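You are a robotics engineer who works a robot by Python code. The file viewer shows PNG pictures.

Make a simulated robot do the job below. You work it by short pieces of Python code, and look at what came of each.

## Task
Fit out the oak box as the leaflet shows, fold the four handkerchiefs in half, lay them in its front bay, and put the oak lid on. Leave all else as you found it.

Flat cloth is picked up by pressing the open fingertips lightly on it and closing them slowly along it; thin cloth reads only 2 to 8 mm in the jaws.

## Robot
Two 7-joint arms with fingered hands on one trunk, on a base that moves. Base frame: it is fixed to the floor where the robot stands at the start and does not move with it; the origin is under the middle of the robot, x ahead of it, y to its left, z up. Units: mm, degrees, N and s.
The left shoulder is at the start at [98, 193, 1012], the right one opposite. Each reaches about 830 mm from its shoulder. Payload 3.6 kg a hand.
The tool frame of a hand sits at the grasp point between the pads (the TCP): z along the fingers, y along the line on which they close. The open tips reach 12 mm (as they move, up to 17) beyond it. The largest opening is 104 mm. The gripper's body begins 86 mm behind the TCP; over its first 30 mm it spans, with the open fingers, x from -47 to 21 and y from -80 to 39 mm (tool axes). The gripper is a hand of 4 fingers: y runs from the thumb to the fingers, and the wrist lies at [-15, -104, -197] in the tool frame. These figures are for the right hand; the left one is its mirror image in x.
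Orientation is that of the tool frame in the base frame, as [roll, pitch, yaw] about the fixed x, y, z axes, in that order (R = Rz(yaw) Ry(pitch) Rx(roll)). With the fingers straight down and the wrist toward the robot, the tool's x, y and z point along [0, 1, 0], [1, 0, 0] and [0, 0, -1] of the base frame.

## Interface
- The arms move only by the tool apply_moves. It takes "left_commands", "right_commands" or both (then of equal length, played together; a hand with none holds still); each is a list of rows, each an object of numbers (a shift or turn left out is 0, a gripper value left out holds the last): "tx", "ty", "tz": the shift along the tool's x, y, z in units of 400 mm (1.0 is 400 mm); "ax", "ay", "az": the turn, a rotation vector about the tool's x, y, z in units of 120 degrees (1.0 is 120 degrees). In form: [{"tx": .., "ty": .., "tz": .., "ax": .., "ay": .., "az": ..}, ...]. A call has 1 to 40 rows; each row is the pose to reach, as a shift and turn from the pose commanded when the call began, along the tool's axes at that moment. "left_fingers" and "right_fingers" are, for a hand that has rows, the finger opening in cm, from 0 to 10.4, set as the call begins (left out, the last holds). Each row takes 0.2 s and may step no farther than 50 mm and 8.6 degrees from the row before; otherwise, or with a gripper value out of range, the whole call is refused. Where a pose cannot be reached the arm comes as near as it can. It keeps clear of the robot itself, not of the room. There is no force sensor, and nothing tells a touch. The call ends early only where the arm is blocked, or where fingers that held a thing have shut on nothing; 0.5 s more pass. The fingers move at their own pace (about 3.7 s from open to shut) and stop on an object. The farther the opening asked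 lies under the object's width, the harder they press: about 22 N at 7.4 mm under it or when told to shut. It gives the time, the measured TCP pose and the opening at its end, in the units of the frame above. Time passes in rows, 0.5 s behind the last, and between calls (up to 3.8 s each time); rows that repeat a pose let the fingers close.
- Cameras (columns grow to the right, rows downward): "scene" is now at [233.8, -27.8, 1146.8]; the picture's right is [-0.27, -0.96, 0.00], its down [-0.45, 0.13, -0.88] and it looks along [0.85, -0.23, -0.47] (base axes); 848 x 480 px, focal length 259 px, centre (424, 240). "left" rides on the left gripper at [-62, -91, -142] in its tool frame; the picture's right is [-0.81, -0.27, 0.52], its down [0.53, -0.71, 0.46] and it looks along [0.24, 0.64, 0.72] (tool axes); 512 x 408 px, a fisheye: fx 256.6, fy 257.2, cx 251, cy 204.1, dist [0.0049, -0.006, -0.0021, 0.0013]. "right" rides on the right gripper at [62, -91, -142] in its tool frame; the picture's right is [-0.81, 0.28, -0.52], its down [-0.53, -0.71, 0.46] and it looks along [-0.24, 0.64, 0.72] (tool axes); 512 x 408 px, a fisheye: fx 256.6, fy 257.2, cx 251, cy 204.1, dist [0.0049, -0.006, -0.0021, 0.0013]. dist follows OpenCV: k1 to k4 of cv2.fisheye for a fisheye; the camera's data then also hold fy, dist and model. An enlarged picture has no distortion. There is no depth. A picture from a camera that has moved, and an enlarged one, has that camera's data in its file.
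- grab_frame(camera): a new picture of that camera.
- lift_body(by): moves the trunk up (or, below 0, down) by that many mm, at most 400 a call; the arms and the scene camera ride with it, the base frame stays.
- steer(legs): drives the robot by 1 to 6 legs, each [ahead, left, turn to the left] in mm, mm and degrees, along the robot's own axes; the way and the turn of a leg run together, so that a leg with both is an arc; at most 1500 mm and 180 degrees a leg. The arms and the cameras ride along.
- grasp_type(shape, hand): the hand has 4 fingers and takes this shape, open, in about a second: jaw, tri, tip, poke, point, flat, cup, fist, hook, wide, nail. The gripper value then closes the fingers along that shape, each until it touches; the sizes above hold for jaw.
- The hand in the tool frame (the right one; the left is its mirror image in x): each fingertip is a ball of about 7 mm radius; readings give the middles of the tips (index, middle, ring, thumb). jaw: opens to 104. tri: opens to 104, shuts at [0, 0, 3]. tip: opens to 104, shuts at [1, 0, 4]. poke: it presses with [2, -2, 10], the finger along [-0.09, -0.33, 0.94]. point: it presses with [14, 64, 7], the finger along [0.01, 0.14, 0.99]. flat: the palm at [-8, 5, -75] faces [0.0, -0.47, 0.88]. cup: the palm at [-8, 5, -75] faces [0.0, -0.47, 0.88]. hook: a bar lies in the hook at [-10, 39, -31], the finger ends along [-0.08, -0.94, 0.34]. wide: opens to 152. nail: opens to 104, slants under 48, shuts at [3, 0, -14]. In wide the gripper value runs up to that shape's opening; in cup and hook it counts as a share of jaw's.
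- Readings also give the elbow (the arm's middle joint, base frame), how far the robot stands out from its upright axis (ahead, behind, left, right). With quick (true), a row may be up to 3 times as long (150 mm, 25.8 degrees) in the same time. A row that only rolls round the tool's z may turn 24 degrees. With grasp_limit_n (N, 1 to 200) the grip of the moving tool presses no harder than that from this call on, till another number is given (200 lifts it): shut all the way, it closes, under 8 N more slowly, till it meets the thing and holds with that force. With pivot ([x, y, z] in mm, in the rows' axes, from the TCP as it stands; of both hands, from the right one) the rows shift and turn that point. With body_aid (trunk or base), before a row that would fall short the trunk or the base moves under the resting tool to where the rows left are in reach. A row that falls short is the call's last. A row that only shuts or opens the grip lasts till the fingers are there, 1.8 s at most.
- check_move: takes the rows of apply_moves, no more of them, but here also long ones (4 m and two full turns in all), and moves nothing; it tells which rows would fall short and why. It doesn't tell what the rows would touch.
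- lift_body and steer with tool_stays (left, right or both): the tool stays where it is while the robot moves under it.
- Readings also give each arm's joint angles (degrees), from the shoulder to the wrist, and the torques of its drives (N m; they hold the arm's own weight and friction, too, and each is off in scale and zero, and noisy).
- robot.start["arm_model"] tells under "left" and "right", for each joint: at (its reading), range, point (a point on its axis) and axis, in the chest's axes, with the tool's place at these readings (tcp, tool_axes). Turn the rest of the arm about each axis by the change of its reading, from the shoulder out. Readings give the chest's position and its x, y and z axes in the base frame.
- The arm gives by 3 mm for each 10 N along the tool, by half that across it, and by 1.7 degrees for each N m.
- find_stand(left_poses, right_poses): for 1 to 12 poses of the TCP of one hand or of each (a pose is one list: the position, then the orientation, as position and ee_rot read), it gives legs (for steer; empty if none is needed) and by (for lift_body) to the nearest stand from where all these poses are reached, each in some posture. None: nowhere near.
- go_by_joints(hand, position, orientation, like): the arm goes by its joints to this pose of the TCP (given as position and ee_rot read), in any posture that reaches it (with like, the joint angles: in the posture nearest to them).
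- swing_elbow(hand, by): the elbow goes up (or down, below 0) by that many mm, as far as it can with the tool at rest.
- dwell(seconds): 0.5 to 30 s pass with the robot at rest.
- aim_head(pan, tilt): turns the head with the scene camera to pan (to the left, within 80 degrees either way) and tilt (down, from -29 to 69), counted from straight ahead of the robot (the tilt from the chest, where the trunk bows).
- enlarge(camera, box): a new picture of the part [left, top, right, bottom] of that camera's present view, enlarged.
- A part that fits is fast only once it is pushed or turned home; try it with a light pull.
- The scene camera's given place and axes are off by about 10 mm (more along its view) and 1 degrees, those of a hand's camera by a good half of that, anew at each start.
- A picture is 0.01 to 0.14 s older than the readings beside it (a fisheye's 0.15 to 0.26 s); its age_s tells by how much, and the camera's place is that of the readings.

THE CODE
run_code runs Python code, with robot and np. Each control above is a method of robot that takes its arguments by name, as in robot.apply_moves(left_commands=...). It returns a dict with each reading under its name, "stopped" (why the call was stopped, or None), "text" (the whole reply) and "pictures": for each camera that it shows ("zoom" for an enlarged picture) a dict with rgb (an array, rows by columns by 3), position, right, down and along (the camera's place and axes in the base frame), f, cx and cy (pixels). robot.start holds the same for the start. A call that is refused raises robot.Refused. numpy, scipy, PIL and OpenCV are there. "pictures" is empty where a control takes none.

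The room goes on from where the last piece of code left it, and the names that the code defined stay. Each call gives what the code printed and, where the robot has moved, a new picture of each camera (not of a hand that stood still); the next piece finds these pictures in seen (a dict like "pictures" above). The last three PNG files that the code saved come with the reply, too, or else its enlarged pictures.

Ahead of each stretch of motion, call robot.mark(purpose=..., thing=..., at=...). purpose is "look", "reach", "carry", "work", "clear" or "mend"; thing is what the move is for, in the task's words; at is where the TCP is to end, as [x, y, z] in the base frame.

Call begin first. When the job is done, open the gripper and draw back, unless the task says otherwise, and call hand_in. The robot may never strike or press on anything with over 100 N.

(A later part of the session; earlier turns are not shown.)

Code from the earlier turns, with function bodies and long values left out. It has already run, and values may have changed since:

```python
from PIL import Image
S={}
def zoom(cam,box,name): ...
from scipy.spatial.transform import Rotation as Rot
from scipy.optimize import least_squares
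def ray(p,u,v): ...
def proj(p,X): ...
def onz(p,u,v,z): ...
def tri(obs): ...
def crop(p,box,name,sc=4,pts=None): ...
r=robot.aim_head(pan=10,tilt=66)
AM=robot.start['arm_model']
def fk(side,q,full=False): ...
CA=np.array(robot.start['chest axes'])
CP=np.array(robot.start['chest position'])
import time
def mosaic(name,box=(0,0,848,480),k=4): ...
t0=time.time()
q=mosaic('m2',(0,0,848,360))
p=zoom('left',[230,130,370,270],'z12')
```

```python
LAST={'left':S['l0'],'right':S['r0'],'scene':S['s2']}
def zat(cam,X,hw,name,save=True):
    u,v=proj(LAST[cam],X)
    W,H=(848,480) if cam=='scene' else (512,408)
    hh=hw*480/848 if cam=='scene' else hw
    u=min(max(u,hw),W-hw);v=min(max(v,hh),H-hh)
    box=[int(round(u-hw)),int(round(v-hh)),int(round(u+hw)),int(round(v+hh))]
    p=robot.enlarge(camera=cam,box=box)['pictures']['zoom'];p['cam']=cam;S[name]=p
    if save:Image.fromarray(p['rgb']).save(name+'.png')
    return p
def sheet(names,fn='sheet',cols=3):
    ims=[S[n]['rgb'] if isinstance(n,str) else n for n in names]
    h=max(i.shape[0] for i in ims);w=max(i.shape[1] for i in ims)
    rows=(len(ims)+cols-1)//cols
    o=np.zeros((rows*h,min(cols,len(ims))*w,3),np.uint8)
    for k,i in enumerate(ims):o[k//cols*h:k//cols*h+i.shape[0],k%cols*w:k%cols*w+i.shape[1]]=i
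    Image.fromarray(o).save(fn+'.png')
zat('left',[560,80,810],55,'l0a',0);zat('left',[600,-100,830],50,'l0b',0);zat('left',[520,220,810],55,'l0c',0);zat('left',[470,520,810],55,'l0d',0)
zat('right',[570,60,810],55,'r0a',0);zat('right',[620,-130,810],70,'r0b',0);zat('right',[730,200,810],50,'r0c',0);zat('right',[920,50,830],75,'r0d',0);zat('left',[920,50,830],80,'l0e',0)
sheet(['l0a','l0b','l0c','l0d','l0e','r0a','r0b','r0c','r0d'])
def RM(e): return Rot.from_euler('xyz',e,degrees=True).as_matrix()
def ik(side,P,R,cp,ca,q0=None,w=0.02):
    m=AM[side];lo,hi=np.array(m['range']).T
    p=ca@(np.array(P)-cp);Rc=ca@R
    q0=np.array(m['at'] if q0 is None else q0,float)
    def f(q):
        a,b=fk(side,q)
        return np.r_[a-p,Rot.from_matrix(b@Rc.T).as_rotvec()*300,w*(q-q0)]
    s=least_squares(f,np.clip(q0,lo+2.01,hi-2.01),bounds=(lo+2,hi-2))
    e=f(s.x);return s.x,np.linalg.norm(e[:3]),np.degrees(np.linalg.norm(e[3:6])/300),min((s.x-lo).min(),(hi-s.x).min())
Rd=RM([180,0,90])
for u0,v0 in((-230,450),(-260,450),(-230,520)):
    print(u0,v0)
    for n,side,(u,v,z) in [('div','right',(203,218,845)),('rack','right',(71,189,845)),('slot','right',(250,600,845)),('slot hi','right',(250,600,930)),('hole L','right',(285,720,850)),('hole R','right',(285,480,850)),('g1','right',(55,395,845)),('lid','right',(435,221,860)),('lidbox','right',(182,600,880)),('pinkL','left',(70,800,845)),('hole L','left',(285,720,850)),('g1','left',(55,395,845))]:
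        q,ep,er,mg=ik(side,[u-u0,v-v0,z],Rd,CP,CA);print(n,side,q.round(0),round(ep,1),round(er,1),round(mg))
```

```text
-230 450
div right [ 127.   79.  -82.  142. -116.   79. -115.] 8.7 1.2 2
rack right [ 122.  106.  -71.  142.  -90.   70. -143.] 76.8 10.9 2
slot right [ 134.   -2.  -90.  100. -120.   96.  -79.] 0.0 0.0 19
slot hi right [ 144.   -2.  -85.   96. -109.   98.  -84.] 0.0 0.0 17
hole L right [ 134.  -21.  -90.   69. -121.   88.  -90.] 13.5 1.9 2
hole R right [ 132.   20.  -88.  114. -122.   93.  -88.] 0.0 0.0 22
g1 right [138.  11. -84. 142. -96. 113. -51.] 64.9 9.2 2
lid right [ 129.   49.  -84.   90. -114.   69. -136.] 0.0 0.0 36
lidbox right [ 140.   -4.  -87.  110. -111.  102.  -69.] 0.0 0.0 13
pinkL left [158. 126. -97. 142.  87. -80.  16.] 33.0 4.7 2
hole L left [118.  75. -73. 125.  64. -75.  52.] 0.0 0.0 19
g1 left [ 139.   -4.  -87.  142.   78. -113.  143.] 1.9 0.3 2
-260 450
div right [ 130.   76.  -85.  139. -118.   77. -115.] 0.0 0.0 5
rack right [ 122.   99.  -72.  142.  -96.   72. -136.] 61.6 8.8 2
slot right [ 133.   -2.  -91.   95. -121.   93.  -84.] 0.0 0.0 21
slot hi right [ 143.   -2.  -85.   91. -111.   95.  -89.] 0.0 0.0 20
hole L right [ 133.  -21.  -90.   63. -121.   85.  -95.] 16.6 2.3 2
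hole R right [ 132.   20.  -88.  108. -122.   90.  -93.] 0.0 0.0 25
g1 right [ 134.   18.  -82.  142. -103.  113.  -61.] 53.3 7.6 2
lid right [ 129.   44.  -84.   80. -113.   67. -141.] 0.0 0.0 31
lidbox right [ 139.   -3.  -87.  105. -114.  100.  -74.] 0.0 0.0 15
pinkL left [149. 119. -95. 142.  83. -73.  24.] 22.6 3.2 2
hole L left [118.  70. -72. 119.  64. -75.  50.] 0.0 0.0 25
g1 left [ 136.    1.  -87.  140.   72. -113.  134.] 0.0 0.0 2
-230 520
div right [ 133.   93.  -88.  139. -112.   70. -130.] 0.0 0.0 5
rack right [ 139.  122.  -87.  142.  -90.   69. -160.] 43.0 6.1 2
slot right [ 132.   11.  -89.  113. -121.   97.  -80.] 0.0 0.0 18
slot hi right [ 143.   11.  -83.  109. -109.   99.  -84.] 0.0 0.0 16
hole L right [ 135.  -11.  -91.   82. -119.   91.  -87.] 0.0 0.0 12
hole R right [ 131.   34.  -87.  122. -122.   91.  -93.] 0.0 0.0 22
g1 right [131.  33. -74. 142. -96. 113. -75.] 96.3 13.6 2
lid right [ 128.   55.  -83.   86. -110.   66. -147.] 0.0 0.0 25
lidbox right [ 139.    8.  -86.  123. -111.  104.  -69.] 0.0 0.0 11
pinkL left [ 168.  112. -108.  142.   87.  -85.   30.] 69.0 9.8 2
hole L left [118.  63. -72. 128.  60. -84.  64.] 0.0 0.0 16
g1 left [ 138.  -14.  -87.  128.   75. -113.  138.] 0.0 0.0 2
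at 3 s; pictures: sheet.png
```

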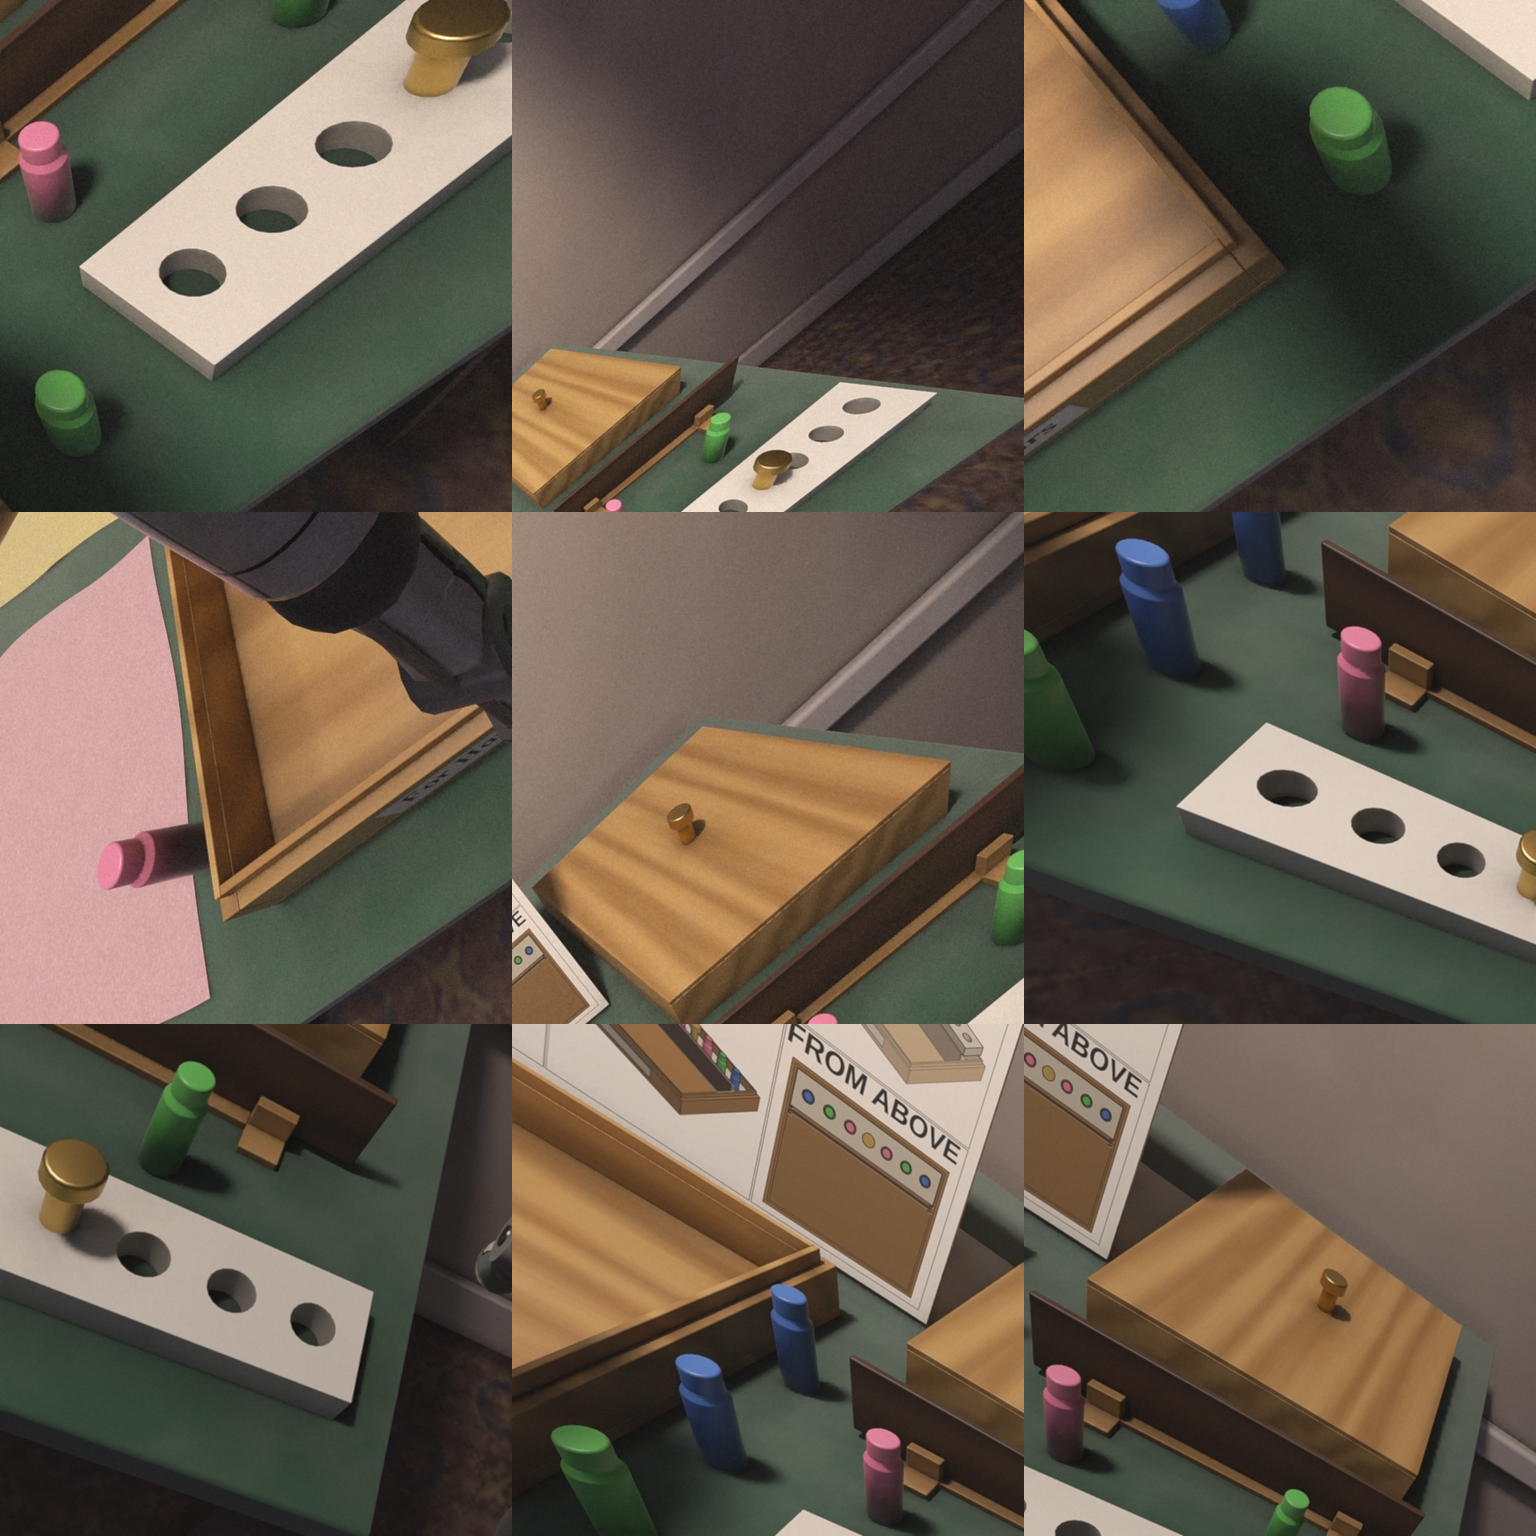

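```python
def chest(x,z,pitch):
    return np.array([x,0,z]),Rot.from_euler('y',pitch,degrees=True).as_matrix().T
T=[('div','right',(203,218,845),0),('divhi','right',(203,218,930),0),('rack','right',(71,189,845),0),('rackhi','right',(71,189,920),0),('slot','right',(250,600,845),0),('slothi','right',(250,600,930),0),('holeL','right',(285,720,850),25),('holeR','right',(285,480,850),25),('g1','right',(55,395,845),25),('g1hi','right',(55,395,930),25),('lid','right',(435,221,860),0),('lidbox','right',(182,600,880),0),('pinkL','left',(70,800,845),0),('holeL','left',(285,720,850),0)]
for cx,cz,pt in((82,1024,37.3),(80,1174,37.3),(60,1174,20),(40,1250,10)):
  cp,ca=chest(cx,cz,pt)
  for u0,v0 in((-250,430),(-300,430),(-350,430)):
    o=[]
    for n,side,(u,v,z),yw in T:
        q,ep,er,mg=ik(side,[u-u0,v-v0,z],RM([180,0,90+yw]),cp,ca);o.append(f"{n}:{round(mg) if ep<1 else -round(ep)}")
    print((cx,cz,pt),u0,v0,' '.join(o))
```

```text
(82, 1024, 37.3) -250 430 div:3 divhi:8 rack:-73 rackhi:-54 slot:18 slothi:17 holeL:-3 holeR:35 g1:-61 g1hi:-38 lid:36 lidbox:15 pinkL:-15 holeL:24
(82, 1024, 37.3) -300 430 div:13 divhi:18 rack:-45 rackhi:-28 slot:17 slothi:16 holeL:-14 holeR:41 g1:-35 g1hi:-15 lid:26 lidbox:17 pinkL:3 holeL:36
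(82, 1024, 37.3) -350 430 div:25 divhi:29 rack:-14 rackhi:2 slot:15 slothi:13 holeL:-30 holeR:37 g1:-6 g1hi:5 lid:11 lidbox:17 pinkL:11 holeL:44
(80, 1174, 37.3) -250 430 div:8 divhi:3 rack:-58 rackhi:-75 slot:17 slothi:17 holeL:-7 holeR:25 g1:-48 g1hi:-64 lid:39 lidbox:16 pinkL:3 holeL:29
(80, 1174, 37.3) -300 430 div:19 divhi:14 rack:-28 rackhi:-45 slot:16 slothi:17 holeL:-19 holeR:30 g1:-17 g1hi:-36 lid:31 lidbox:17 pinkL:9 holeL:40
(80, 1174, 37.3) -350 430 div:24 divhi:25 rack:4 rackhi:-13 slot:13 slothi:14 holeL:-37 holeR:36 g1:6 g1hi:-5 lid:10 lidbox:17 pinkL:16 holeL:53
(60, 1174, 20) -250 430 div:12 divhi:7 rack:-46 rackhi:-65 slot:16 slothi:17 holeL:-11 holeR:27 g1:-36 g1hi:-55 lid:41 lidbox:15 pinkL:5 holeL:33
(60, 1174, 20) -300 430 div:20 divhi:18 rack:-14 rackhi:-34 slot:14 slothi:16 holeL:-26 holeR:33 g1:-4 g1hi:-25 lid:27 lidbox:16 pinkL:11 holeL:45
(60, 1174, 20) -350 430 div:25 divhi:29 rack:7 rackhi:2 slot:11 slothi:13 holeL:-45 holeR:37 g1:10 g1hi:4 lid:-8 lidbox:16 pinkL:19 holeL:59
(40, 1250, 10) -250 430 div:4 divhi:16 rack:-5 rackhi:-33 slot:13 slothi:15 holeL:-27 holeR:21 g1:-13 g1hi:-26 lid:37 lidbox:14 pinkL:2 holeL:45
(40, 1250, 10) -300 430 div:11 divhi:23 rack:-3 rackhi:2 slot:10 slothi:13 holeL:-46 holeR:29 g1:-7 g1hi:4 lid:2 lidbox:14 pinkL:23 holeL:58
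(40, 1250, 10) -350 430 div:18 divhi:28 rack:2 rackhi:11 slot:2 slothi:8 holeL:-69 holeR:30 g1:3 g1hi:13 lid:-38 lidbox:13 pinkL:31 holeL:61
at 3 s; pictures: none, as the robot has not moved
```

```python
def segd(a,b,c,d):
    t=np.linspace(0,1,40)[:,None];A=a+(b-a)*t;B=c+(d-c)*t
    return np.sqrt(((A[:,None]-B[None])**2).sum(2)).min()
for cx,cz,pt,cam in((82,1024,37.3,(215,40,1125)),(70,1124,28,(190,40,1240)),(55,1224,15,(160,40,1360))):
  cp,ca=chest(cx,cz,pt)
  for u0,v0 in((-370,380),(-370,450),(-370,520),(-330,600),(-330,700)):
    o=[]
    P=np.array([250-u0,600-v0,880.]);q,ep,er,mg=ik('right',P,Rd,cp,ca)
    _,_,pts=fk('right',q,True);pts=[cp+ca.T@x for x in pts]
    for v in(450,750):
        X=np.array([250-u0,v-v0,830.]);c=np.array(cam,float)
        o.append([round(segd(c,X,a,b)) for a,b in((pts[1],pts[3]),(pts[3],pts[5]),(pts[5],P+[0,0,60]))])
    best=max((( -ik('right',[71-u0,189-v0,z],RM([180,0,90+yw]),cp,ca)[1].round()+ik('right',[71-u0,189-v0,z],RM([180,0,90+yw]),cp,ca)[3].round()),yw) for yw in(0,) for z in(845,))
    print(cz,u0,v0,q.round(),o,best)
```

```text
1024 -370 380 [ 136.  -21.  -90.   46. -116.   79. -110.] [[110, 74, 178], [173, 123, 123]] (np.float64(-5.0), 0)
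1024 -370 450 [ 136.   -6.  -90.   66. -117.   82. -106.] [[165, 99, 170], [222, 143, 134]] (np.float64(3.0), 0)
1024 -370 520 [ 135.    7.  -89.   81. -118.   83. -105.] [[202, 110, 156], [255, 156, 147]] (np.float64(9.0), 0)
1024 -330 600 [ 134.   24.  -87.  102. -119.   87. -102.] [[233, 113, 129], [279, 166, 156]] (np.float64(14.0), 0)
1024 -330 700 [ 133.   41.  -85.  110. -118.   84. -110.] [[248, 121, 114], [284, 204, 171]] (np.float64(-13.0), 0)
1124 -370 380 [ 113.  -21.  -90.   45. -130.   73. -108.] [[106, 49, 173], [195, 106, 108]] (np.float64(4.0), 0)
1124 -370 450 [ 117.   -7.  -96.   64. -124.   74. -102.] [[156, 77, 159], [239, 119, 119]] (np.float64(6.0), 0)
1124 -370 520 [ 117.    7.  -95.   79. -127.   75. -101.] [[196, 87, 138], [267, 135, 135]] (np.float64(13.0), 0)
1124 -330 600 [ 116.   23.  -94.  101. -130.   79.  -97.] [[231, 85, 106], [283, 148, 148]] (np.float64(17.0), 0)
1124 -330 700 [ 115.   40.  -93.  109. -130.   74. -105.] [[245, 90, 94], [283, 187, 167]] (np.float64(-4.0), 0)
1224 -370 380 [  87.  -21.  -90.   39. -142.   64. -108.] [[107, 26, 143], [209, 93, 93]] (np.float64(5.0), 0)
1224 -370 450 [  94.  -12. -103.   51. -129.   62. -102.] [[126, 51, 146], [234, 107, 107]] (np.float64(6.0), 0)
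1224 -370 520 [  94.    3. -102.   68. -133.   64.  -99.] [[173, 65, 125], [271, 125, 125]] (np.float64(12.0), 0)
1224 -330 600 [  94.   20. -101.   91. -139.   69.  -94.] [[219, 65, 94], [285, 141, 141]] (np.float64(22.0), 0)
1224 -330 700 [  93.   36. -101.   99. -140.   63. -100.] [[235, 66, 75], [280, 176, 164]] (np.float64(1.0), 0)
at 3 s; pictures: none, as the robot has not moved
```

```python
robot.mark(purpose="reach", thing="divider (step up in front of the oak box)", at=[572,201,998])
r=robot.steer(legs=[[112,279,10]])
print(r['text'])
r=robot.aim_head(pan=-10,tilt=36)
ST=r
```

```text
t: 6.1
left_position: [550.9, 641.3, 1020.0]
left_ee_rot: [180.0, 0.0, 100.1]
left_width: 103.7
left_shape: jaw
left_fingertips: [[-5.3, 57.9, 2.8], [10.9, 58.6, 4.1], [28.8, 60.2, 0.1], [-0.3, -58.3, 1.1]]
left_joint angles: [137.5, 63.4, -61.7, 111.6, 80.6, -97.9, 44.6]
left_joint torques: [10.52, -2.27, 5.25, -0.74, -0.44, 0.51, 0.02]
left_elbow: [258.0, 788.0, 1055.0]
right_position: [571.4, 204.6, 998.4]
right_ee_rot: [180.0, 0.0, 100.1]
right_width: 103.7
right_shape: jaw
right_fingertips: [[5.7, 58.3, 3.1], [-11.5, 58.1, 3.8], [-27.0, 59.4, 0.7], [-0.2, -59.2, 1.7]]
right_joint angles: [147.3, 57.1, -72.2, 127.7, -95.2, 98.2, -111.1]
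right_joint torques: [10.4, -2.07, 5.25, -3.27, -0.75, -0.44, 0.11]
right_elbow: [437.0, -94.0, 1087.0]
trunk travel left (down, up): [-240.0, 297.0]
robot x, y, heading: [88.9, 285.5, 10.3]
stands out: [590.0, 290.0, 530.0, 510.0]
chest position: [168.6, 304.0, 1024.3]
chest axes: [[0.7832, 0.1401, -0.6058], [-0.1758, 0.9844, 0.0004], [0.5964, 0.1062, 0.7956]]
head pan, tilt: [10.0, 66.0]
at 7 s; pictures: scene, right, left
```

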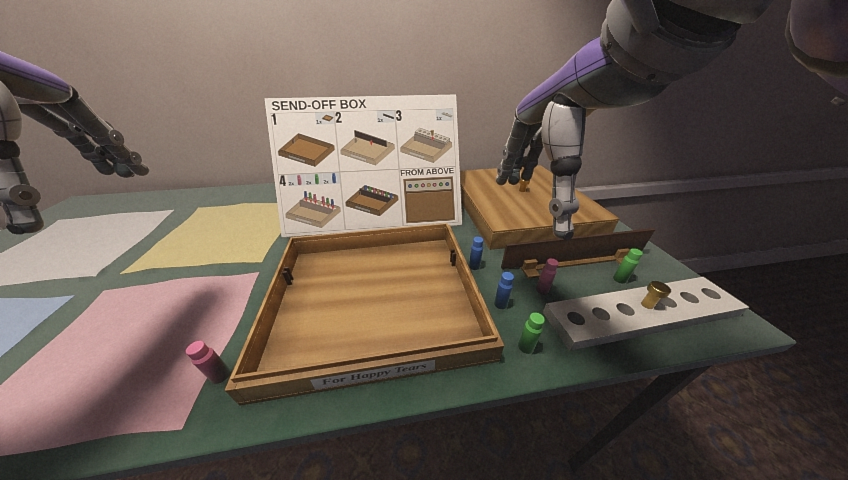

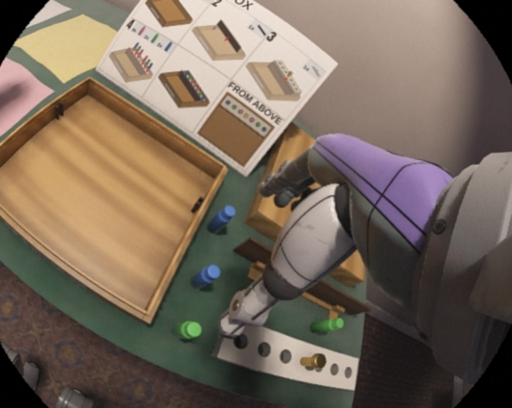

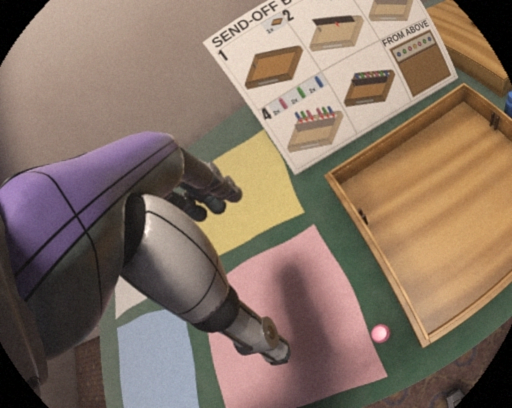

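```python
def upd(tag=None):
    for k,v in seen.items():
        if k in('left','right','scene'):
            LAST[k]=v;v['cam']=k
            if tag:S[k[0]+tag]=v
upd('3')
for n,c in(('s0','scene'),('s1','scene'),('s2','scene'),('l0','left'),('r0','right'),('z12','left'),('z7','left'),('z8','left'),('z9','right')):S[n]['cam']=c
for n in('z1','z2','z3','z4','z5','z6','z10','z11'):S[n]['cam']='scene'
mosaic('m3',(0,90,848,450))
crop('m3',(1040,0,1880,610),'a',2)
zat('right',[720,250,820],55,'r3a',0);zat('right',[520,230,820],55,'r3b',0);zat('right',[690,560,820],50,'r3c',0);zat('right',[590,0,820],65,'r3d',0)
zat('left',[700,560,820],55,'l3a',0);zat('left',[480,530,820],55,'l3b',0);zat('left',[740,270,820],45,'l3c',0);zat('left',[850,400,920],90,'l3d',0);zat('right',[850,400,920],90,'r3e',0)
sheet(['r3a','r3b','r3c','r3d','r3e','l3a','l3b','l3c','l3d'])
```

```text
at 7 s; pictures: a.png, sheet.png
```

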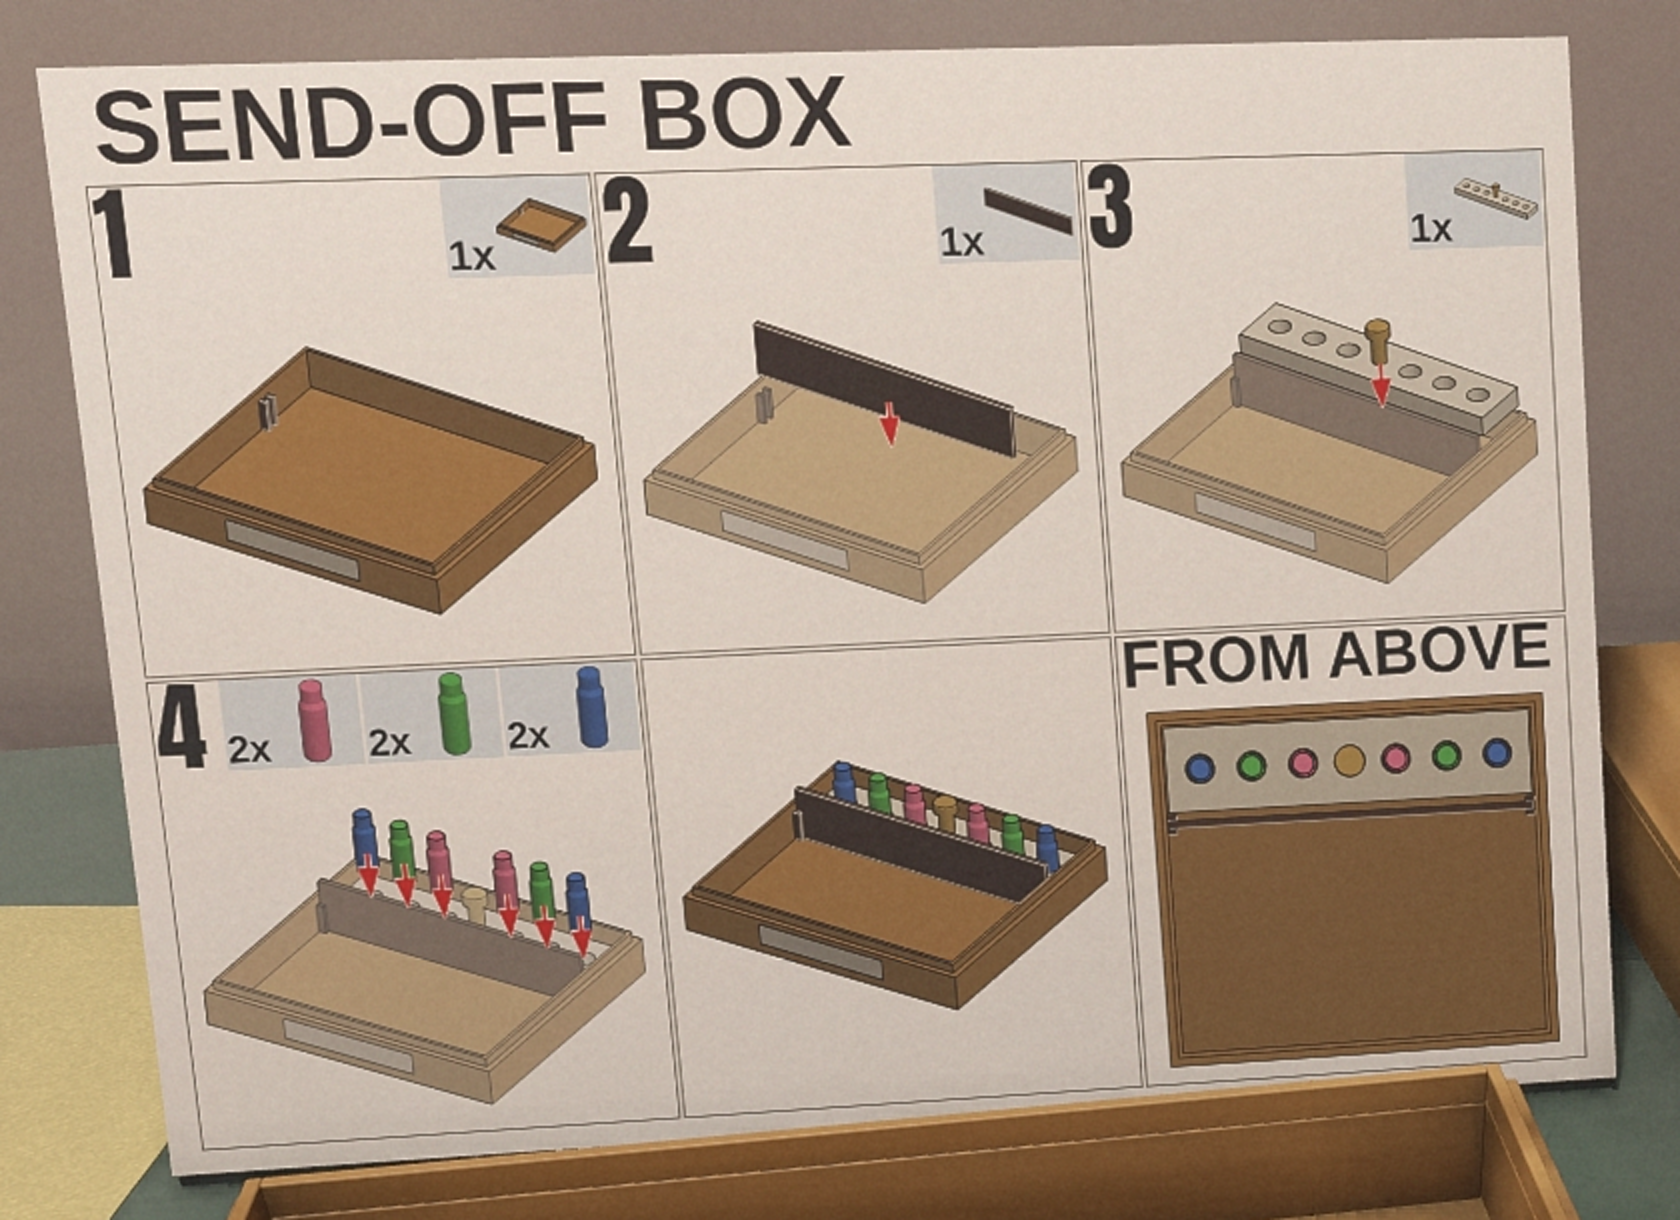

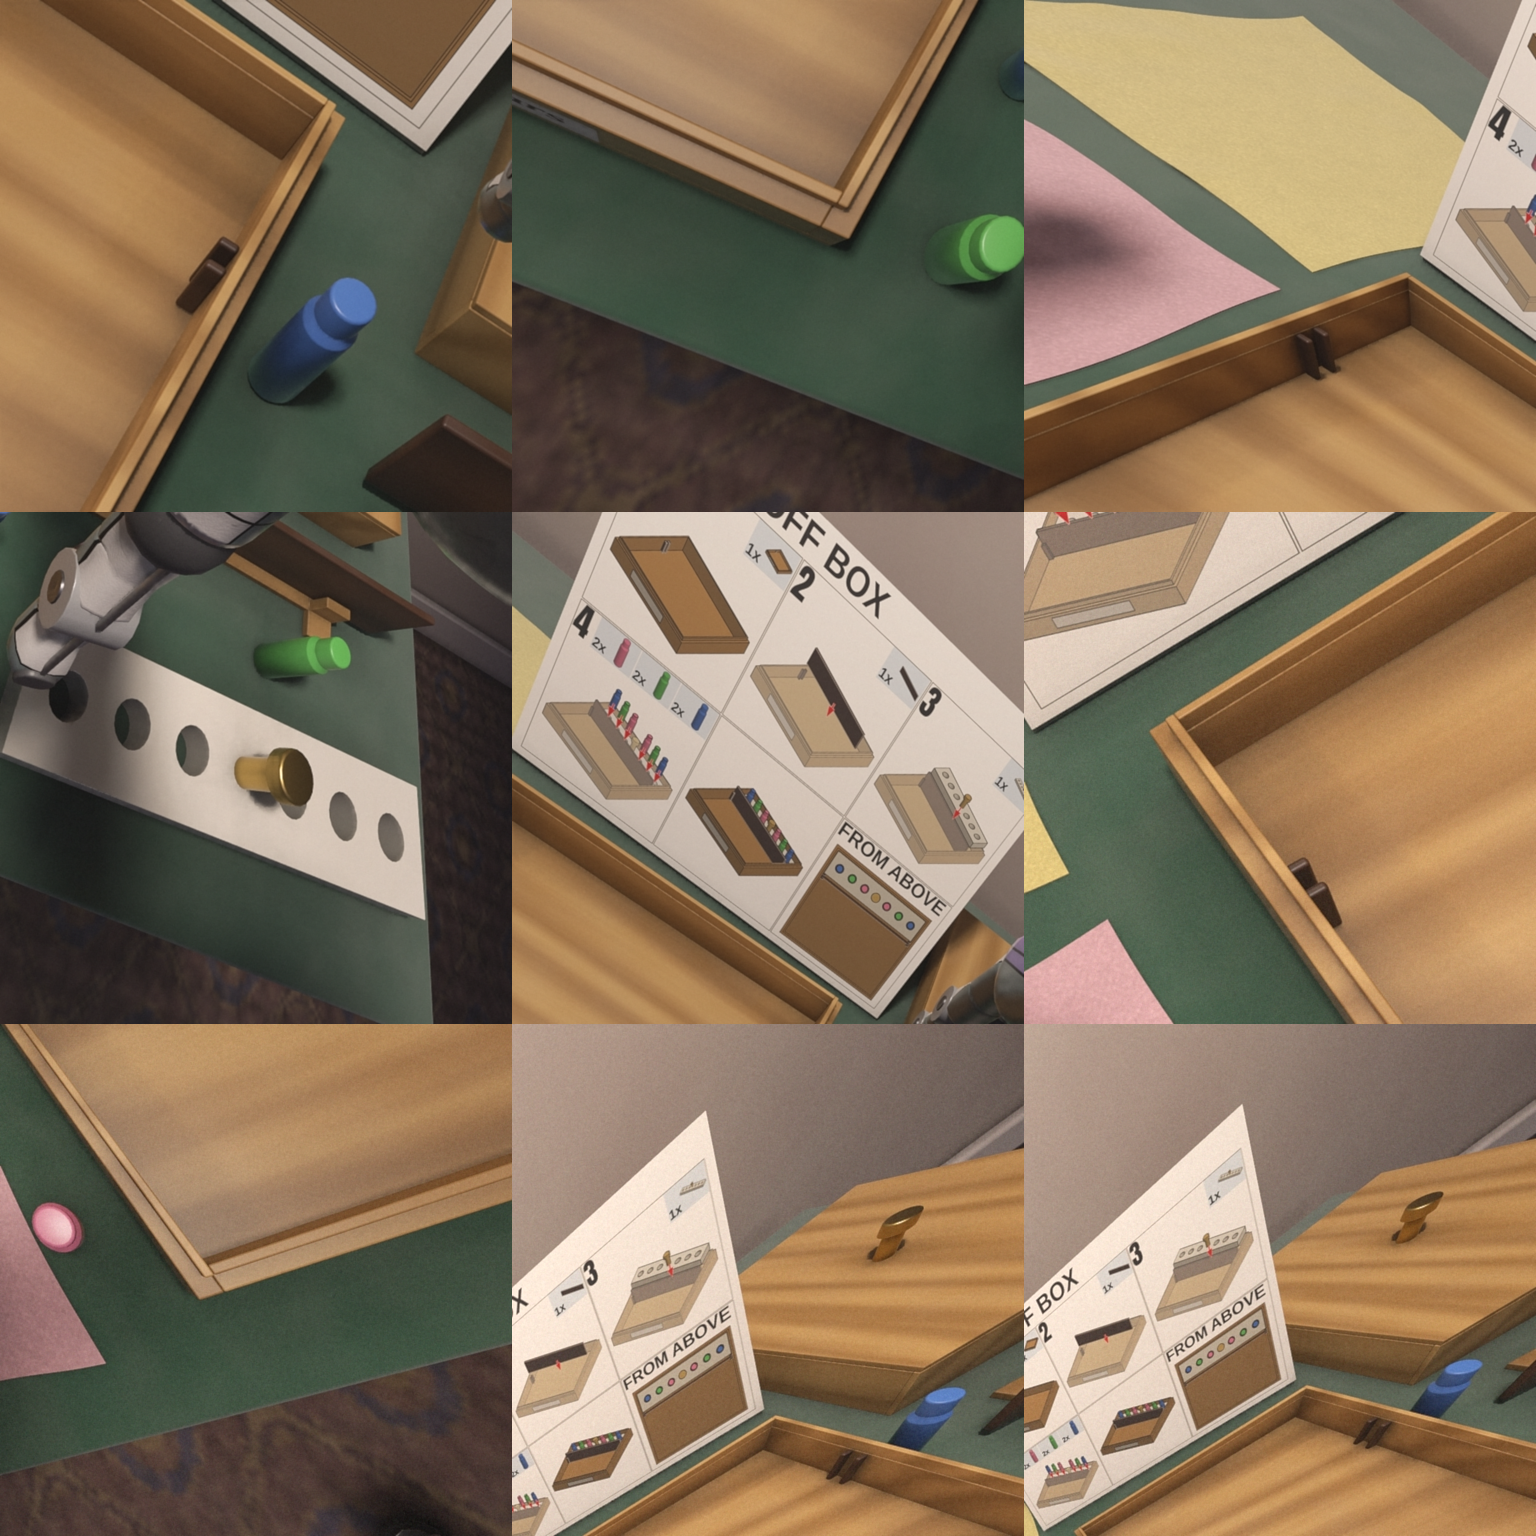

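```python
crop('m3',(700,500,2100,1300),'a',1)
crop('m3',(1850,300,3250,1100),'b',1)
crop('m2',(200,0,2500,620),'c',1)
```

```text
at 7 s; pictures: a.png, b.png
```

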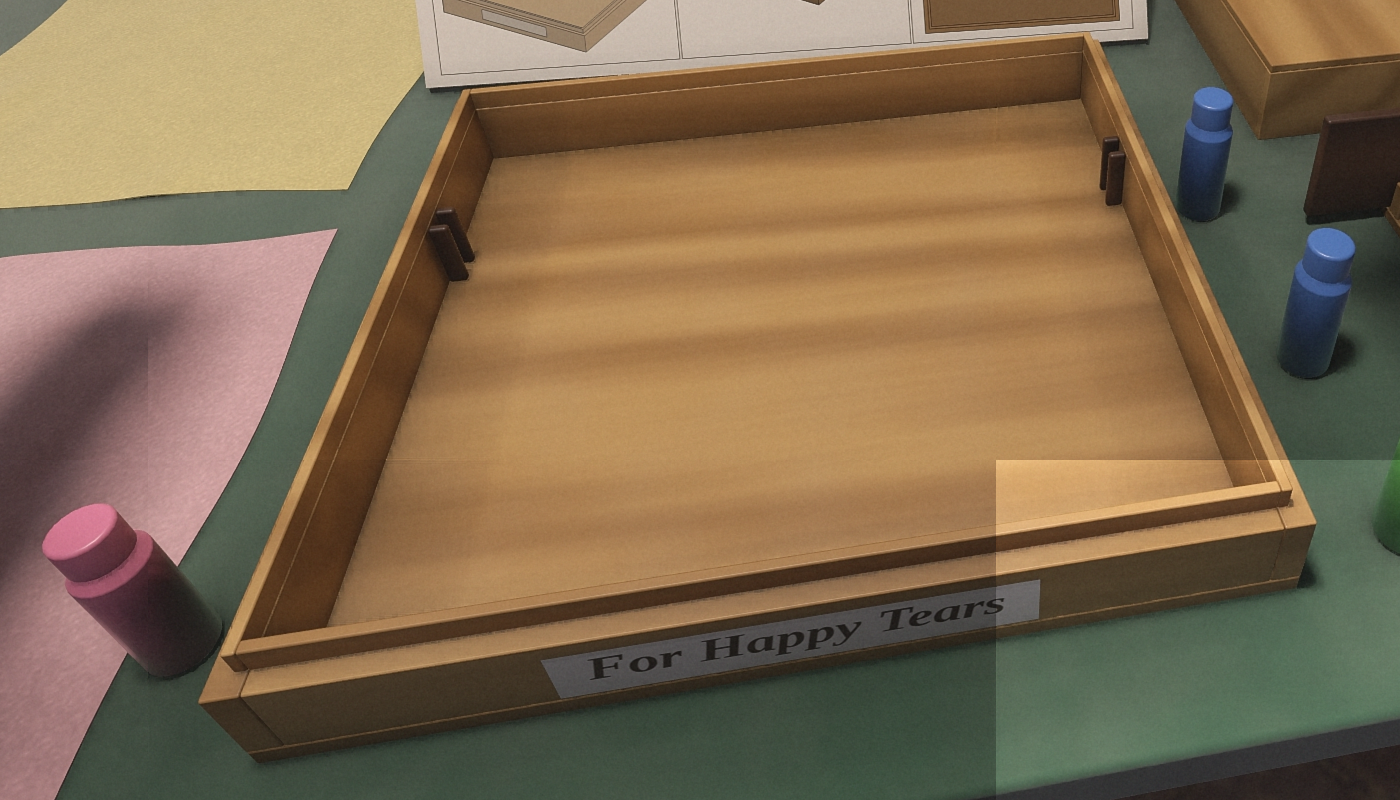

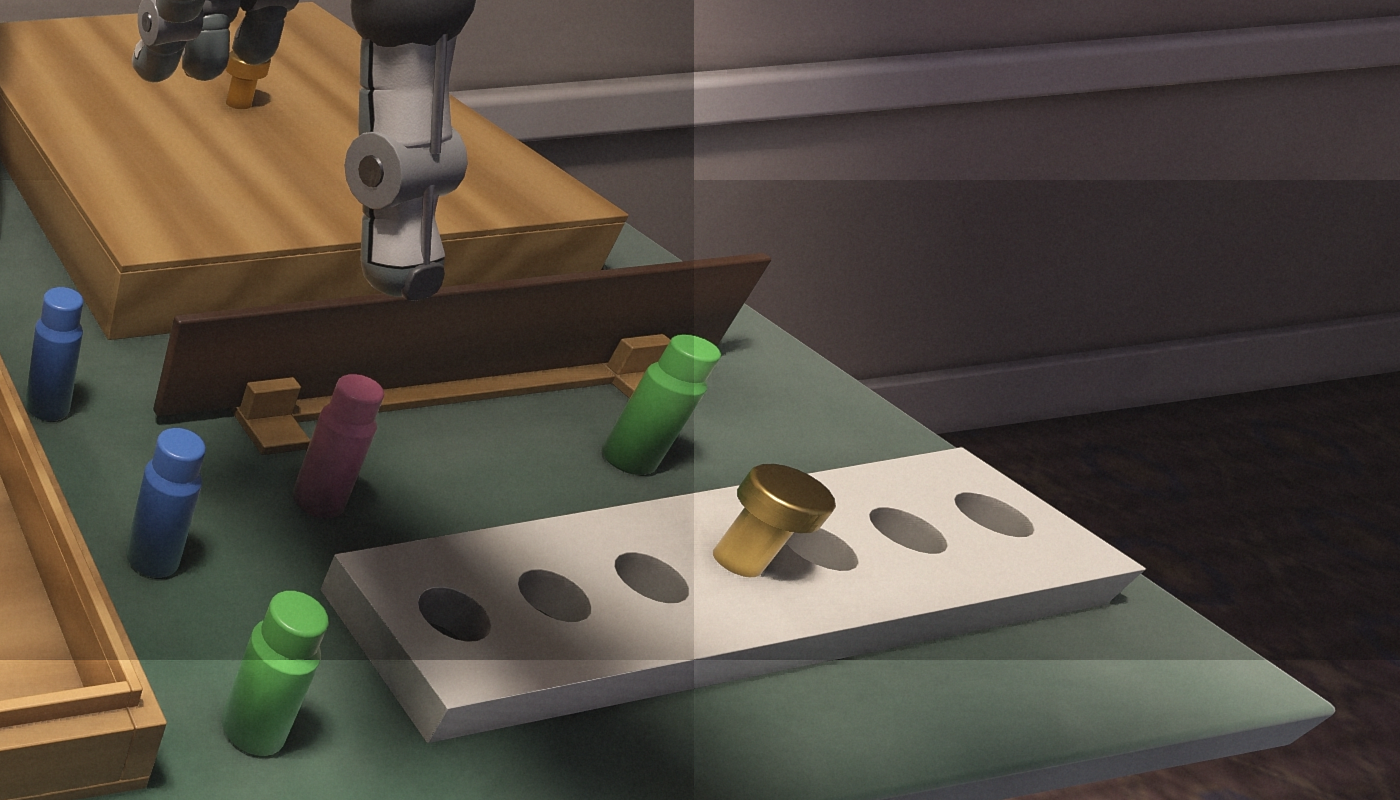

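```python
OB={}
def add(img,off=(0,0),**kw):
    for k,(u,v) in kw.items(): OB[(img,k)]=(u+off[0],v+off[1])
add('m3',(700,500),lipFL=(222,657),lipFR=(1291,489),lipBR=(1094,33),lipBL=(463,91),wFL=(199,703),wFR=(1315,524),bFL=(258,764),bFR=(1298,587),iBL=(494,157),iBR=(1081,99),labTL=(541,660),labTR=(1040,580),labBR=(1039,620),labBL=(560,697),lfBL=(426,87),lfBR=(1148,39),pkFR=(337,229),yel=(348,189),pinkL=(80,531))
add('m3',(1850,300),rBL=(336,554),rFL=(446,709),rFR=(1145,569),rBR=(962,448),rbFL=(429,742),h1=(454,614),h2=(555,595),h3=(652,578),h5=(909,530),h6=(994,515),lidFL=(121,267),lidFR=(628,216),lidBR=(313,3),blue2=(63,299),blue1=(181,445),green1=(298,613),pink1=(359,388),green2=(695,350),knob=(787,488))
add('m3',lfTR=(1823.5,18.5),lfTL=(1058.5,34));add('z1',lfTR=(698,47),lfTL=(201,22),lipBL=(130,348))
add('z10',lipFL=(34,258),lipFR=(680,259),wFL=(35,285),wFR=(724,288),bFL=(116,350),bFR=(714,350),iBL=(309,46),labTL=(224,297),labTR=(517,297),labBR=(542,337),labBL=(264,337),blue2=(779,10),blue1=(783,113),green1=(774,213))
add('z11',rBL=(199,225),rFL=(197,309),rFR=(760,298),rBR=(726,214),rbFL=(200,341),h1=(247.5,264),h2=(324.5,262.5),h3=(401.5,261),h4=(541,258.5),h5=(617,257),h6=(694,255.5),pink1=(239,88),green2=(525,88),knob=(490.5,184))
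add('z3',lipFL=(120,199),lipFR=(586,339),lipBR=(725,115),lipBL=(362,44),wFL=(108,214),wFR=(597,364),wBR=(735,125),bFL=(123,263),bFR=(595,418),labTL=(220,259),labTR=(438,326),labBR=(440,360),labBL=(228,290),lfBR=(800,148),iBL=(367,89),pinkL=(103,136),blue2=(748,161),blue1=(731,246),green1=(700,336),pkNR=(44,254))
add('z2',rBL=(207,238),rFL=(194,293),rFR=(705,445),rBR=(651,354),h1=(235,271.5),h2=(291,287),h3=(351,304),h4=(470,338),h5=(543,359),h6=(622,381),lidFL=(214,121),lidFR=(531,185),lidBL=(247,25),lidBR=(464,55))
add('z5',rBL=(63,272),rFL=(43,377),h1=(118.5,339.5),h2=(226,370),h3=(341,402.5),lidFL=(77,46),lidFR=(692,172),pink1=(150,156),green2=(549,253),knob=(499,365))
add('l0a',rBL=(80,268),rFL=(215,366),h1=(192.5,272.5),h2=(272,209),h3=(354,144),pink1=(39,136),green1=(60,391))
add('l0b',rBR=(328,383),rFR=(425,393),h6=(349.5,405.5),h5=(314,434))
add('l0c',green1=(316,112),lipFR=(211,246),wFR=(260,270))
add('l0d',lipFL=(217,386),wFL=(224,408),pinkL=(112,353),pkNR=(210,486))
add('l0e',lidBL=(22,376),lidFL=(160,489),lidFR=(438,250),lidBR=(189,214))
add('r0a',rBL=(243,211),rFL=(153,295),h1=(263,276),h2=(354,313.5),h3=(437,348),pink1=(337,128),blue1=(118,40))
add('r0b',rBR=(373,268),rFR=(351,378),h4=(143.5,230),h5=(231,267),h6=(312.5,300),green2=(196,53),knob=(74,139))
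add('r0c',lfBR=(416,299),lipBR=(307,224),wBR=(325,243),blue2=(277,270),blue1=(186,343))
add('r0d',lidBL=(223,146),lidFL=(64,256),lidFR=(392,451),lidBR=(438,302),lfBR=(85,232))
add('z12',lfBR=(162,90),blue2=(226,182),blue1=(387,297),lidFL=(271,88))
add('r3a',lipBR=(334,104),wBR=(345,120),lfBR=(423,151),blue2=(353,302),iBR=(282,158))
add('r3b',lipFR=(334,209),wFR=(334,240),green1=(490,243))
add('r3c',lipBL=(384,274),lfBL=(397,256),pkFR=(256,290),yel=(288,272),iBL=(388,326))
add('r3d',rFL=(2,239),rFR=(425,407),rBR=(417,275),h2=(132,212),h3=(192.5,238),h5=(343,304),h6=(391,325))
add('l3a',lipBL=(143,204),lfBL=(8,215),pkFR=(84,407),yel=(45,362))
add('l3b',lipFL=(202,254),wFL=(200,275),pkNR=(106,340),pinkL=(55,201))
add('l3c',lipBR=(264,392),lfBR=(251,386),lfTR=(194,86))
CAL={c:np.zeros(6) for c in('scene','left','right')}
def cor(p,cal=None,extra=None):
    if isinstance(p,str):p=S[p]
    c=(cal or CAL)[p['cam']];R=np.array([p['right'],p['down'],p['along']]).T
    U,_,Vt=np.linalg.svd(R);R=U@Vt
    q=dict(p);q['position']=p['position']+R@c[:3];R2=R@Rot.from_rotvec(np.radians(c[3:])).as_matrix()
    if extra is not None:
        q['position']=q['position']+extra[:3];R2=Rot.from_rotvec(np.radians(extra[3:])).as_matrix()@R2
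    q['right'],q['down'],q['along']=R2.T;return q
def pkey(n):return (S[n]['cam'],)+tuple(np.round(S[n]['position']/3).astype(int))
def BA(sig_t=0.5,sig_r=0.06,verbose=True):
    names=sorted({k for _,k in OB});imgs=sorted({i for i,_ in OB});poses=sorted({pkey(i) for i in imgs})
    X0=np.array([tri([(cor(i),*OB[(i,k)]) for i in imgs if (i,k) in OB])[0] for k in names])
    per={i:([names.index(k) for (j,k) in OB if j==i],np.array([v for (j,k),v in OB.items() if j==i])) for i in imgs}
    cs=('scene','left','right')
    def un(x):return {c:x[6*i:6*i+6] for i,c in enumerate(cs)},x[18:18+6*len(poses)].reshape(-1,6),x[18+6*len(poses):].reshape(-1,3)
    def f(x,raw=False):
        cal,E,X=un(x);o=[]
        for i in imgs:
            o.append((np.atleast_2d(proj(cor(i,cal,E[poses.index(pkey(i))]),X[per[i][0]]))-per[i][1]))
        if raw:return o
        return np.r_[np.concatenate(o).ravel()/0.8,(E/np.array([sig_t]*3+[sig_r]*3)).ravel(),(x[:18].reshape(3,6)/np.array([10,10,10,1,1,1])).ravel()]
    s=least_squares(f,np.r_[np.concatenate([CAL[c] for c in cs]),np.zeros(6*len(poses)),X0.ravel()],loss='soft_l1',f_scale=2)
    cal,E,X=un(s.x);res=f(s.x,True);sd=np.sqrt(np.diag(np.linalg.inv(s.jac.T@s.jac)))
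    print('rms',np.sqrt((np.concatenate(res)**2).mean()))
    for i,c in enumerate(cs):print(c,cal[c],sd[6*i:6*i+6])
    for k,e in zip(poses,E):print(k,e)
    for i,r_ in zip(imgs,res):
        for j,e in zip(per[i][0],r_):
            if np.hypot(*e)>2:print('big',i,names[j],e)
    return cal,dict(zip(names,X)),dict(zip(poses,E))
cal,PT,EX=BA();CAL.update(cal)
for k,v in PT.items():print(k,v)
```

```text
rms 2.116850368406781
scene [-4.49  2.78  6.59  0.01 -0.15  0.22] [1.22 1.23 1.28 0.12 0.08 0.09]
left [ 0.34 -3.02 16.72 -0.03  0.03  0.  ] [1.31 1.36 1.58 0.13 0.12 0.1 ]
right [-1.28  1.05 -5.9   0.05  0.14  0.25] [1.5  1.23 1.43 0.13 0.13 0.09]
('left', np.int64(143), np.int64(67), np.int64(387)) [-0.02 -0.01  0.17  0.02  0.01 -0.02]
('left', np.int64(158), np.int64(188), np.int64(387)) [ 0.04  0.02 -0.19 -0.01 -0.01  0.02]
('right', np.int64(124), np.int64(-35), np.int64(380)) [ 0.15 -0.17 -0.13 -0.03  0.02  0.03]
('right', np.int64(157), np.int64(84), np.int64(380)) [-0.19  0.15  0.14  0.03 -0.02 -0.03]
('scene', np.int64(66), np.int64(4), np.int64(363)) [-0.14  0.38 -0.07 -0.01  0.02 -0.03]
('scene', np.int64(72), np.int64(19), np.int64(378)) [ 0.09 -0.18  0.02  0.01 -0.02  0.01]
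('scene', np.int64(106), np.int64(105), np.int64(378)) [ 0.06 -0.17  0.06 -0.   -0.01  0.02]
big l0c lipFR [-0.47 -3.02]
big l0c wFR [-11.54 -16.28]
big l0e lidFL [-1.24  1.7 ]
big l0e lidBR [2.41 0.05]
big m3 lipBR [-5.06 -0.2 ]
big m3 lipBL [ 2.31 -0.65]
big m3 wFR [2.13 1.38]
big m3 lidFL [1.96 0.77]
big r0d lfBR [-1.56  2.84]
big r3a lfBR [ 2.41 -0.98]
big z10 lipFR [-8.24 -0.71]
big z10 wFR [-32.01  -0.32]
big z11 green2 [0.22 2.07]
big z2 rFL [ 1.33 -2.12]
big z3 lipFR [2.22 1.83]
big z3 wFR [-1.09  5.31]
big z3 bFR [-3.28  2.51]
big z5 knob [-2.4  -2.73]
bFL [456.91 542.76 780.64]
bFR [510.85 216.39 782.54]
blue1 [611.71 190.9  846.37]
blue2 [706.63 220.05 846.27]
green1 [533.89 173.29 846.34]
green2 [669.96 -44.83 845.64]
h1 [567.54  91.57 800.9 ]
h2 [575.95  49.23 801.  ]
h3 [584.41   6.9  800.82]
h4 [599.91 -69.77 800.51]
h5 [ 608.   -111.93  800.7 ]
h6 [ 616.57 -154.25  800.55]
iBL [737.18 579.59 787.9 ]
iBR [789.22 273.51 786.96]
knob [593.24 -31.06 840.91]
labBL [472.04 454.42 789.17]
labBR [495.61 305.64 790.05]
labTL [471.56 453.72 813.53]
labTR [495.85 305.8  814.03]
lfBL [804.25 645.01 785.3 ]
lfBR [854.99 228.06 784.05]
lfTL [ 951.2   661.96 1045.51]
lfTR [1003.1   246.04 1045.06]
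lidBL [1085.95  231.55  827.02]
lidBR [1136.32  -54.19  827.38]
lidFL [761.06 178.1  826.46]
lidFR [ 808.64 -108.04  827.38]
lipBL [739.99 583.02 828.69]
lipBR [791.23 270.27 828.82]
lipFL [465.63 538.17 828.4 ]
lipFR [516.91 224.74 829.52]
pink1 [644.33 109.35 846.17]
pinkL [492.69 587.37 846.93]
pkFR [691.28 639.65 781.06]
pkNR [432.72 594.16 781.99]
rBL [595.86 125.32 800.69]
rBR [ 655.81 -174.94  800.58]
rFL [528.81 112.05 799.93]
rFR [ 588.56 -188.1   800.3 ]
rbFL [528.13 112.08 780.47]
wBR [799.65 263.94 818.22]
wFL [457.32 543.07 819.58]
wFR [511.18 216.28 818.94]
yel [720.53 649.73 780.91]
at 7 s; pictures: none, as the robot has not moved
```

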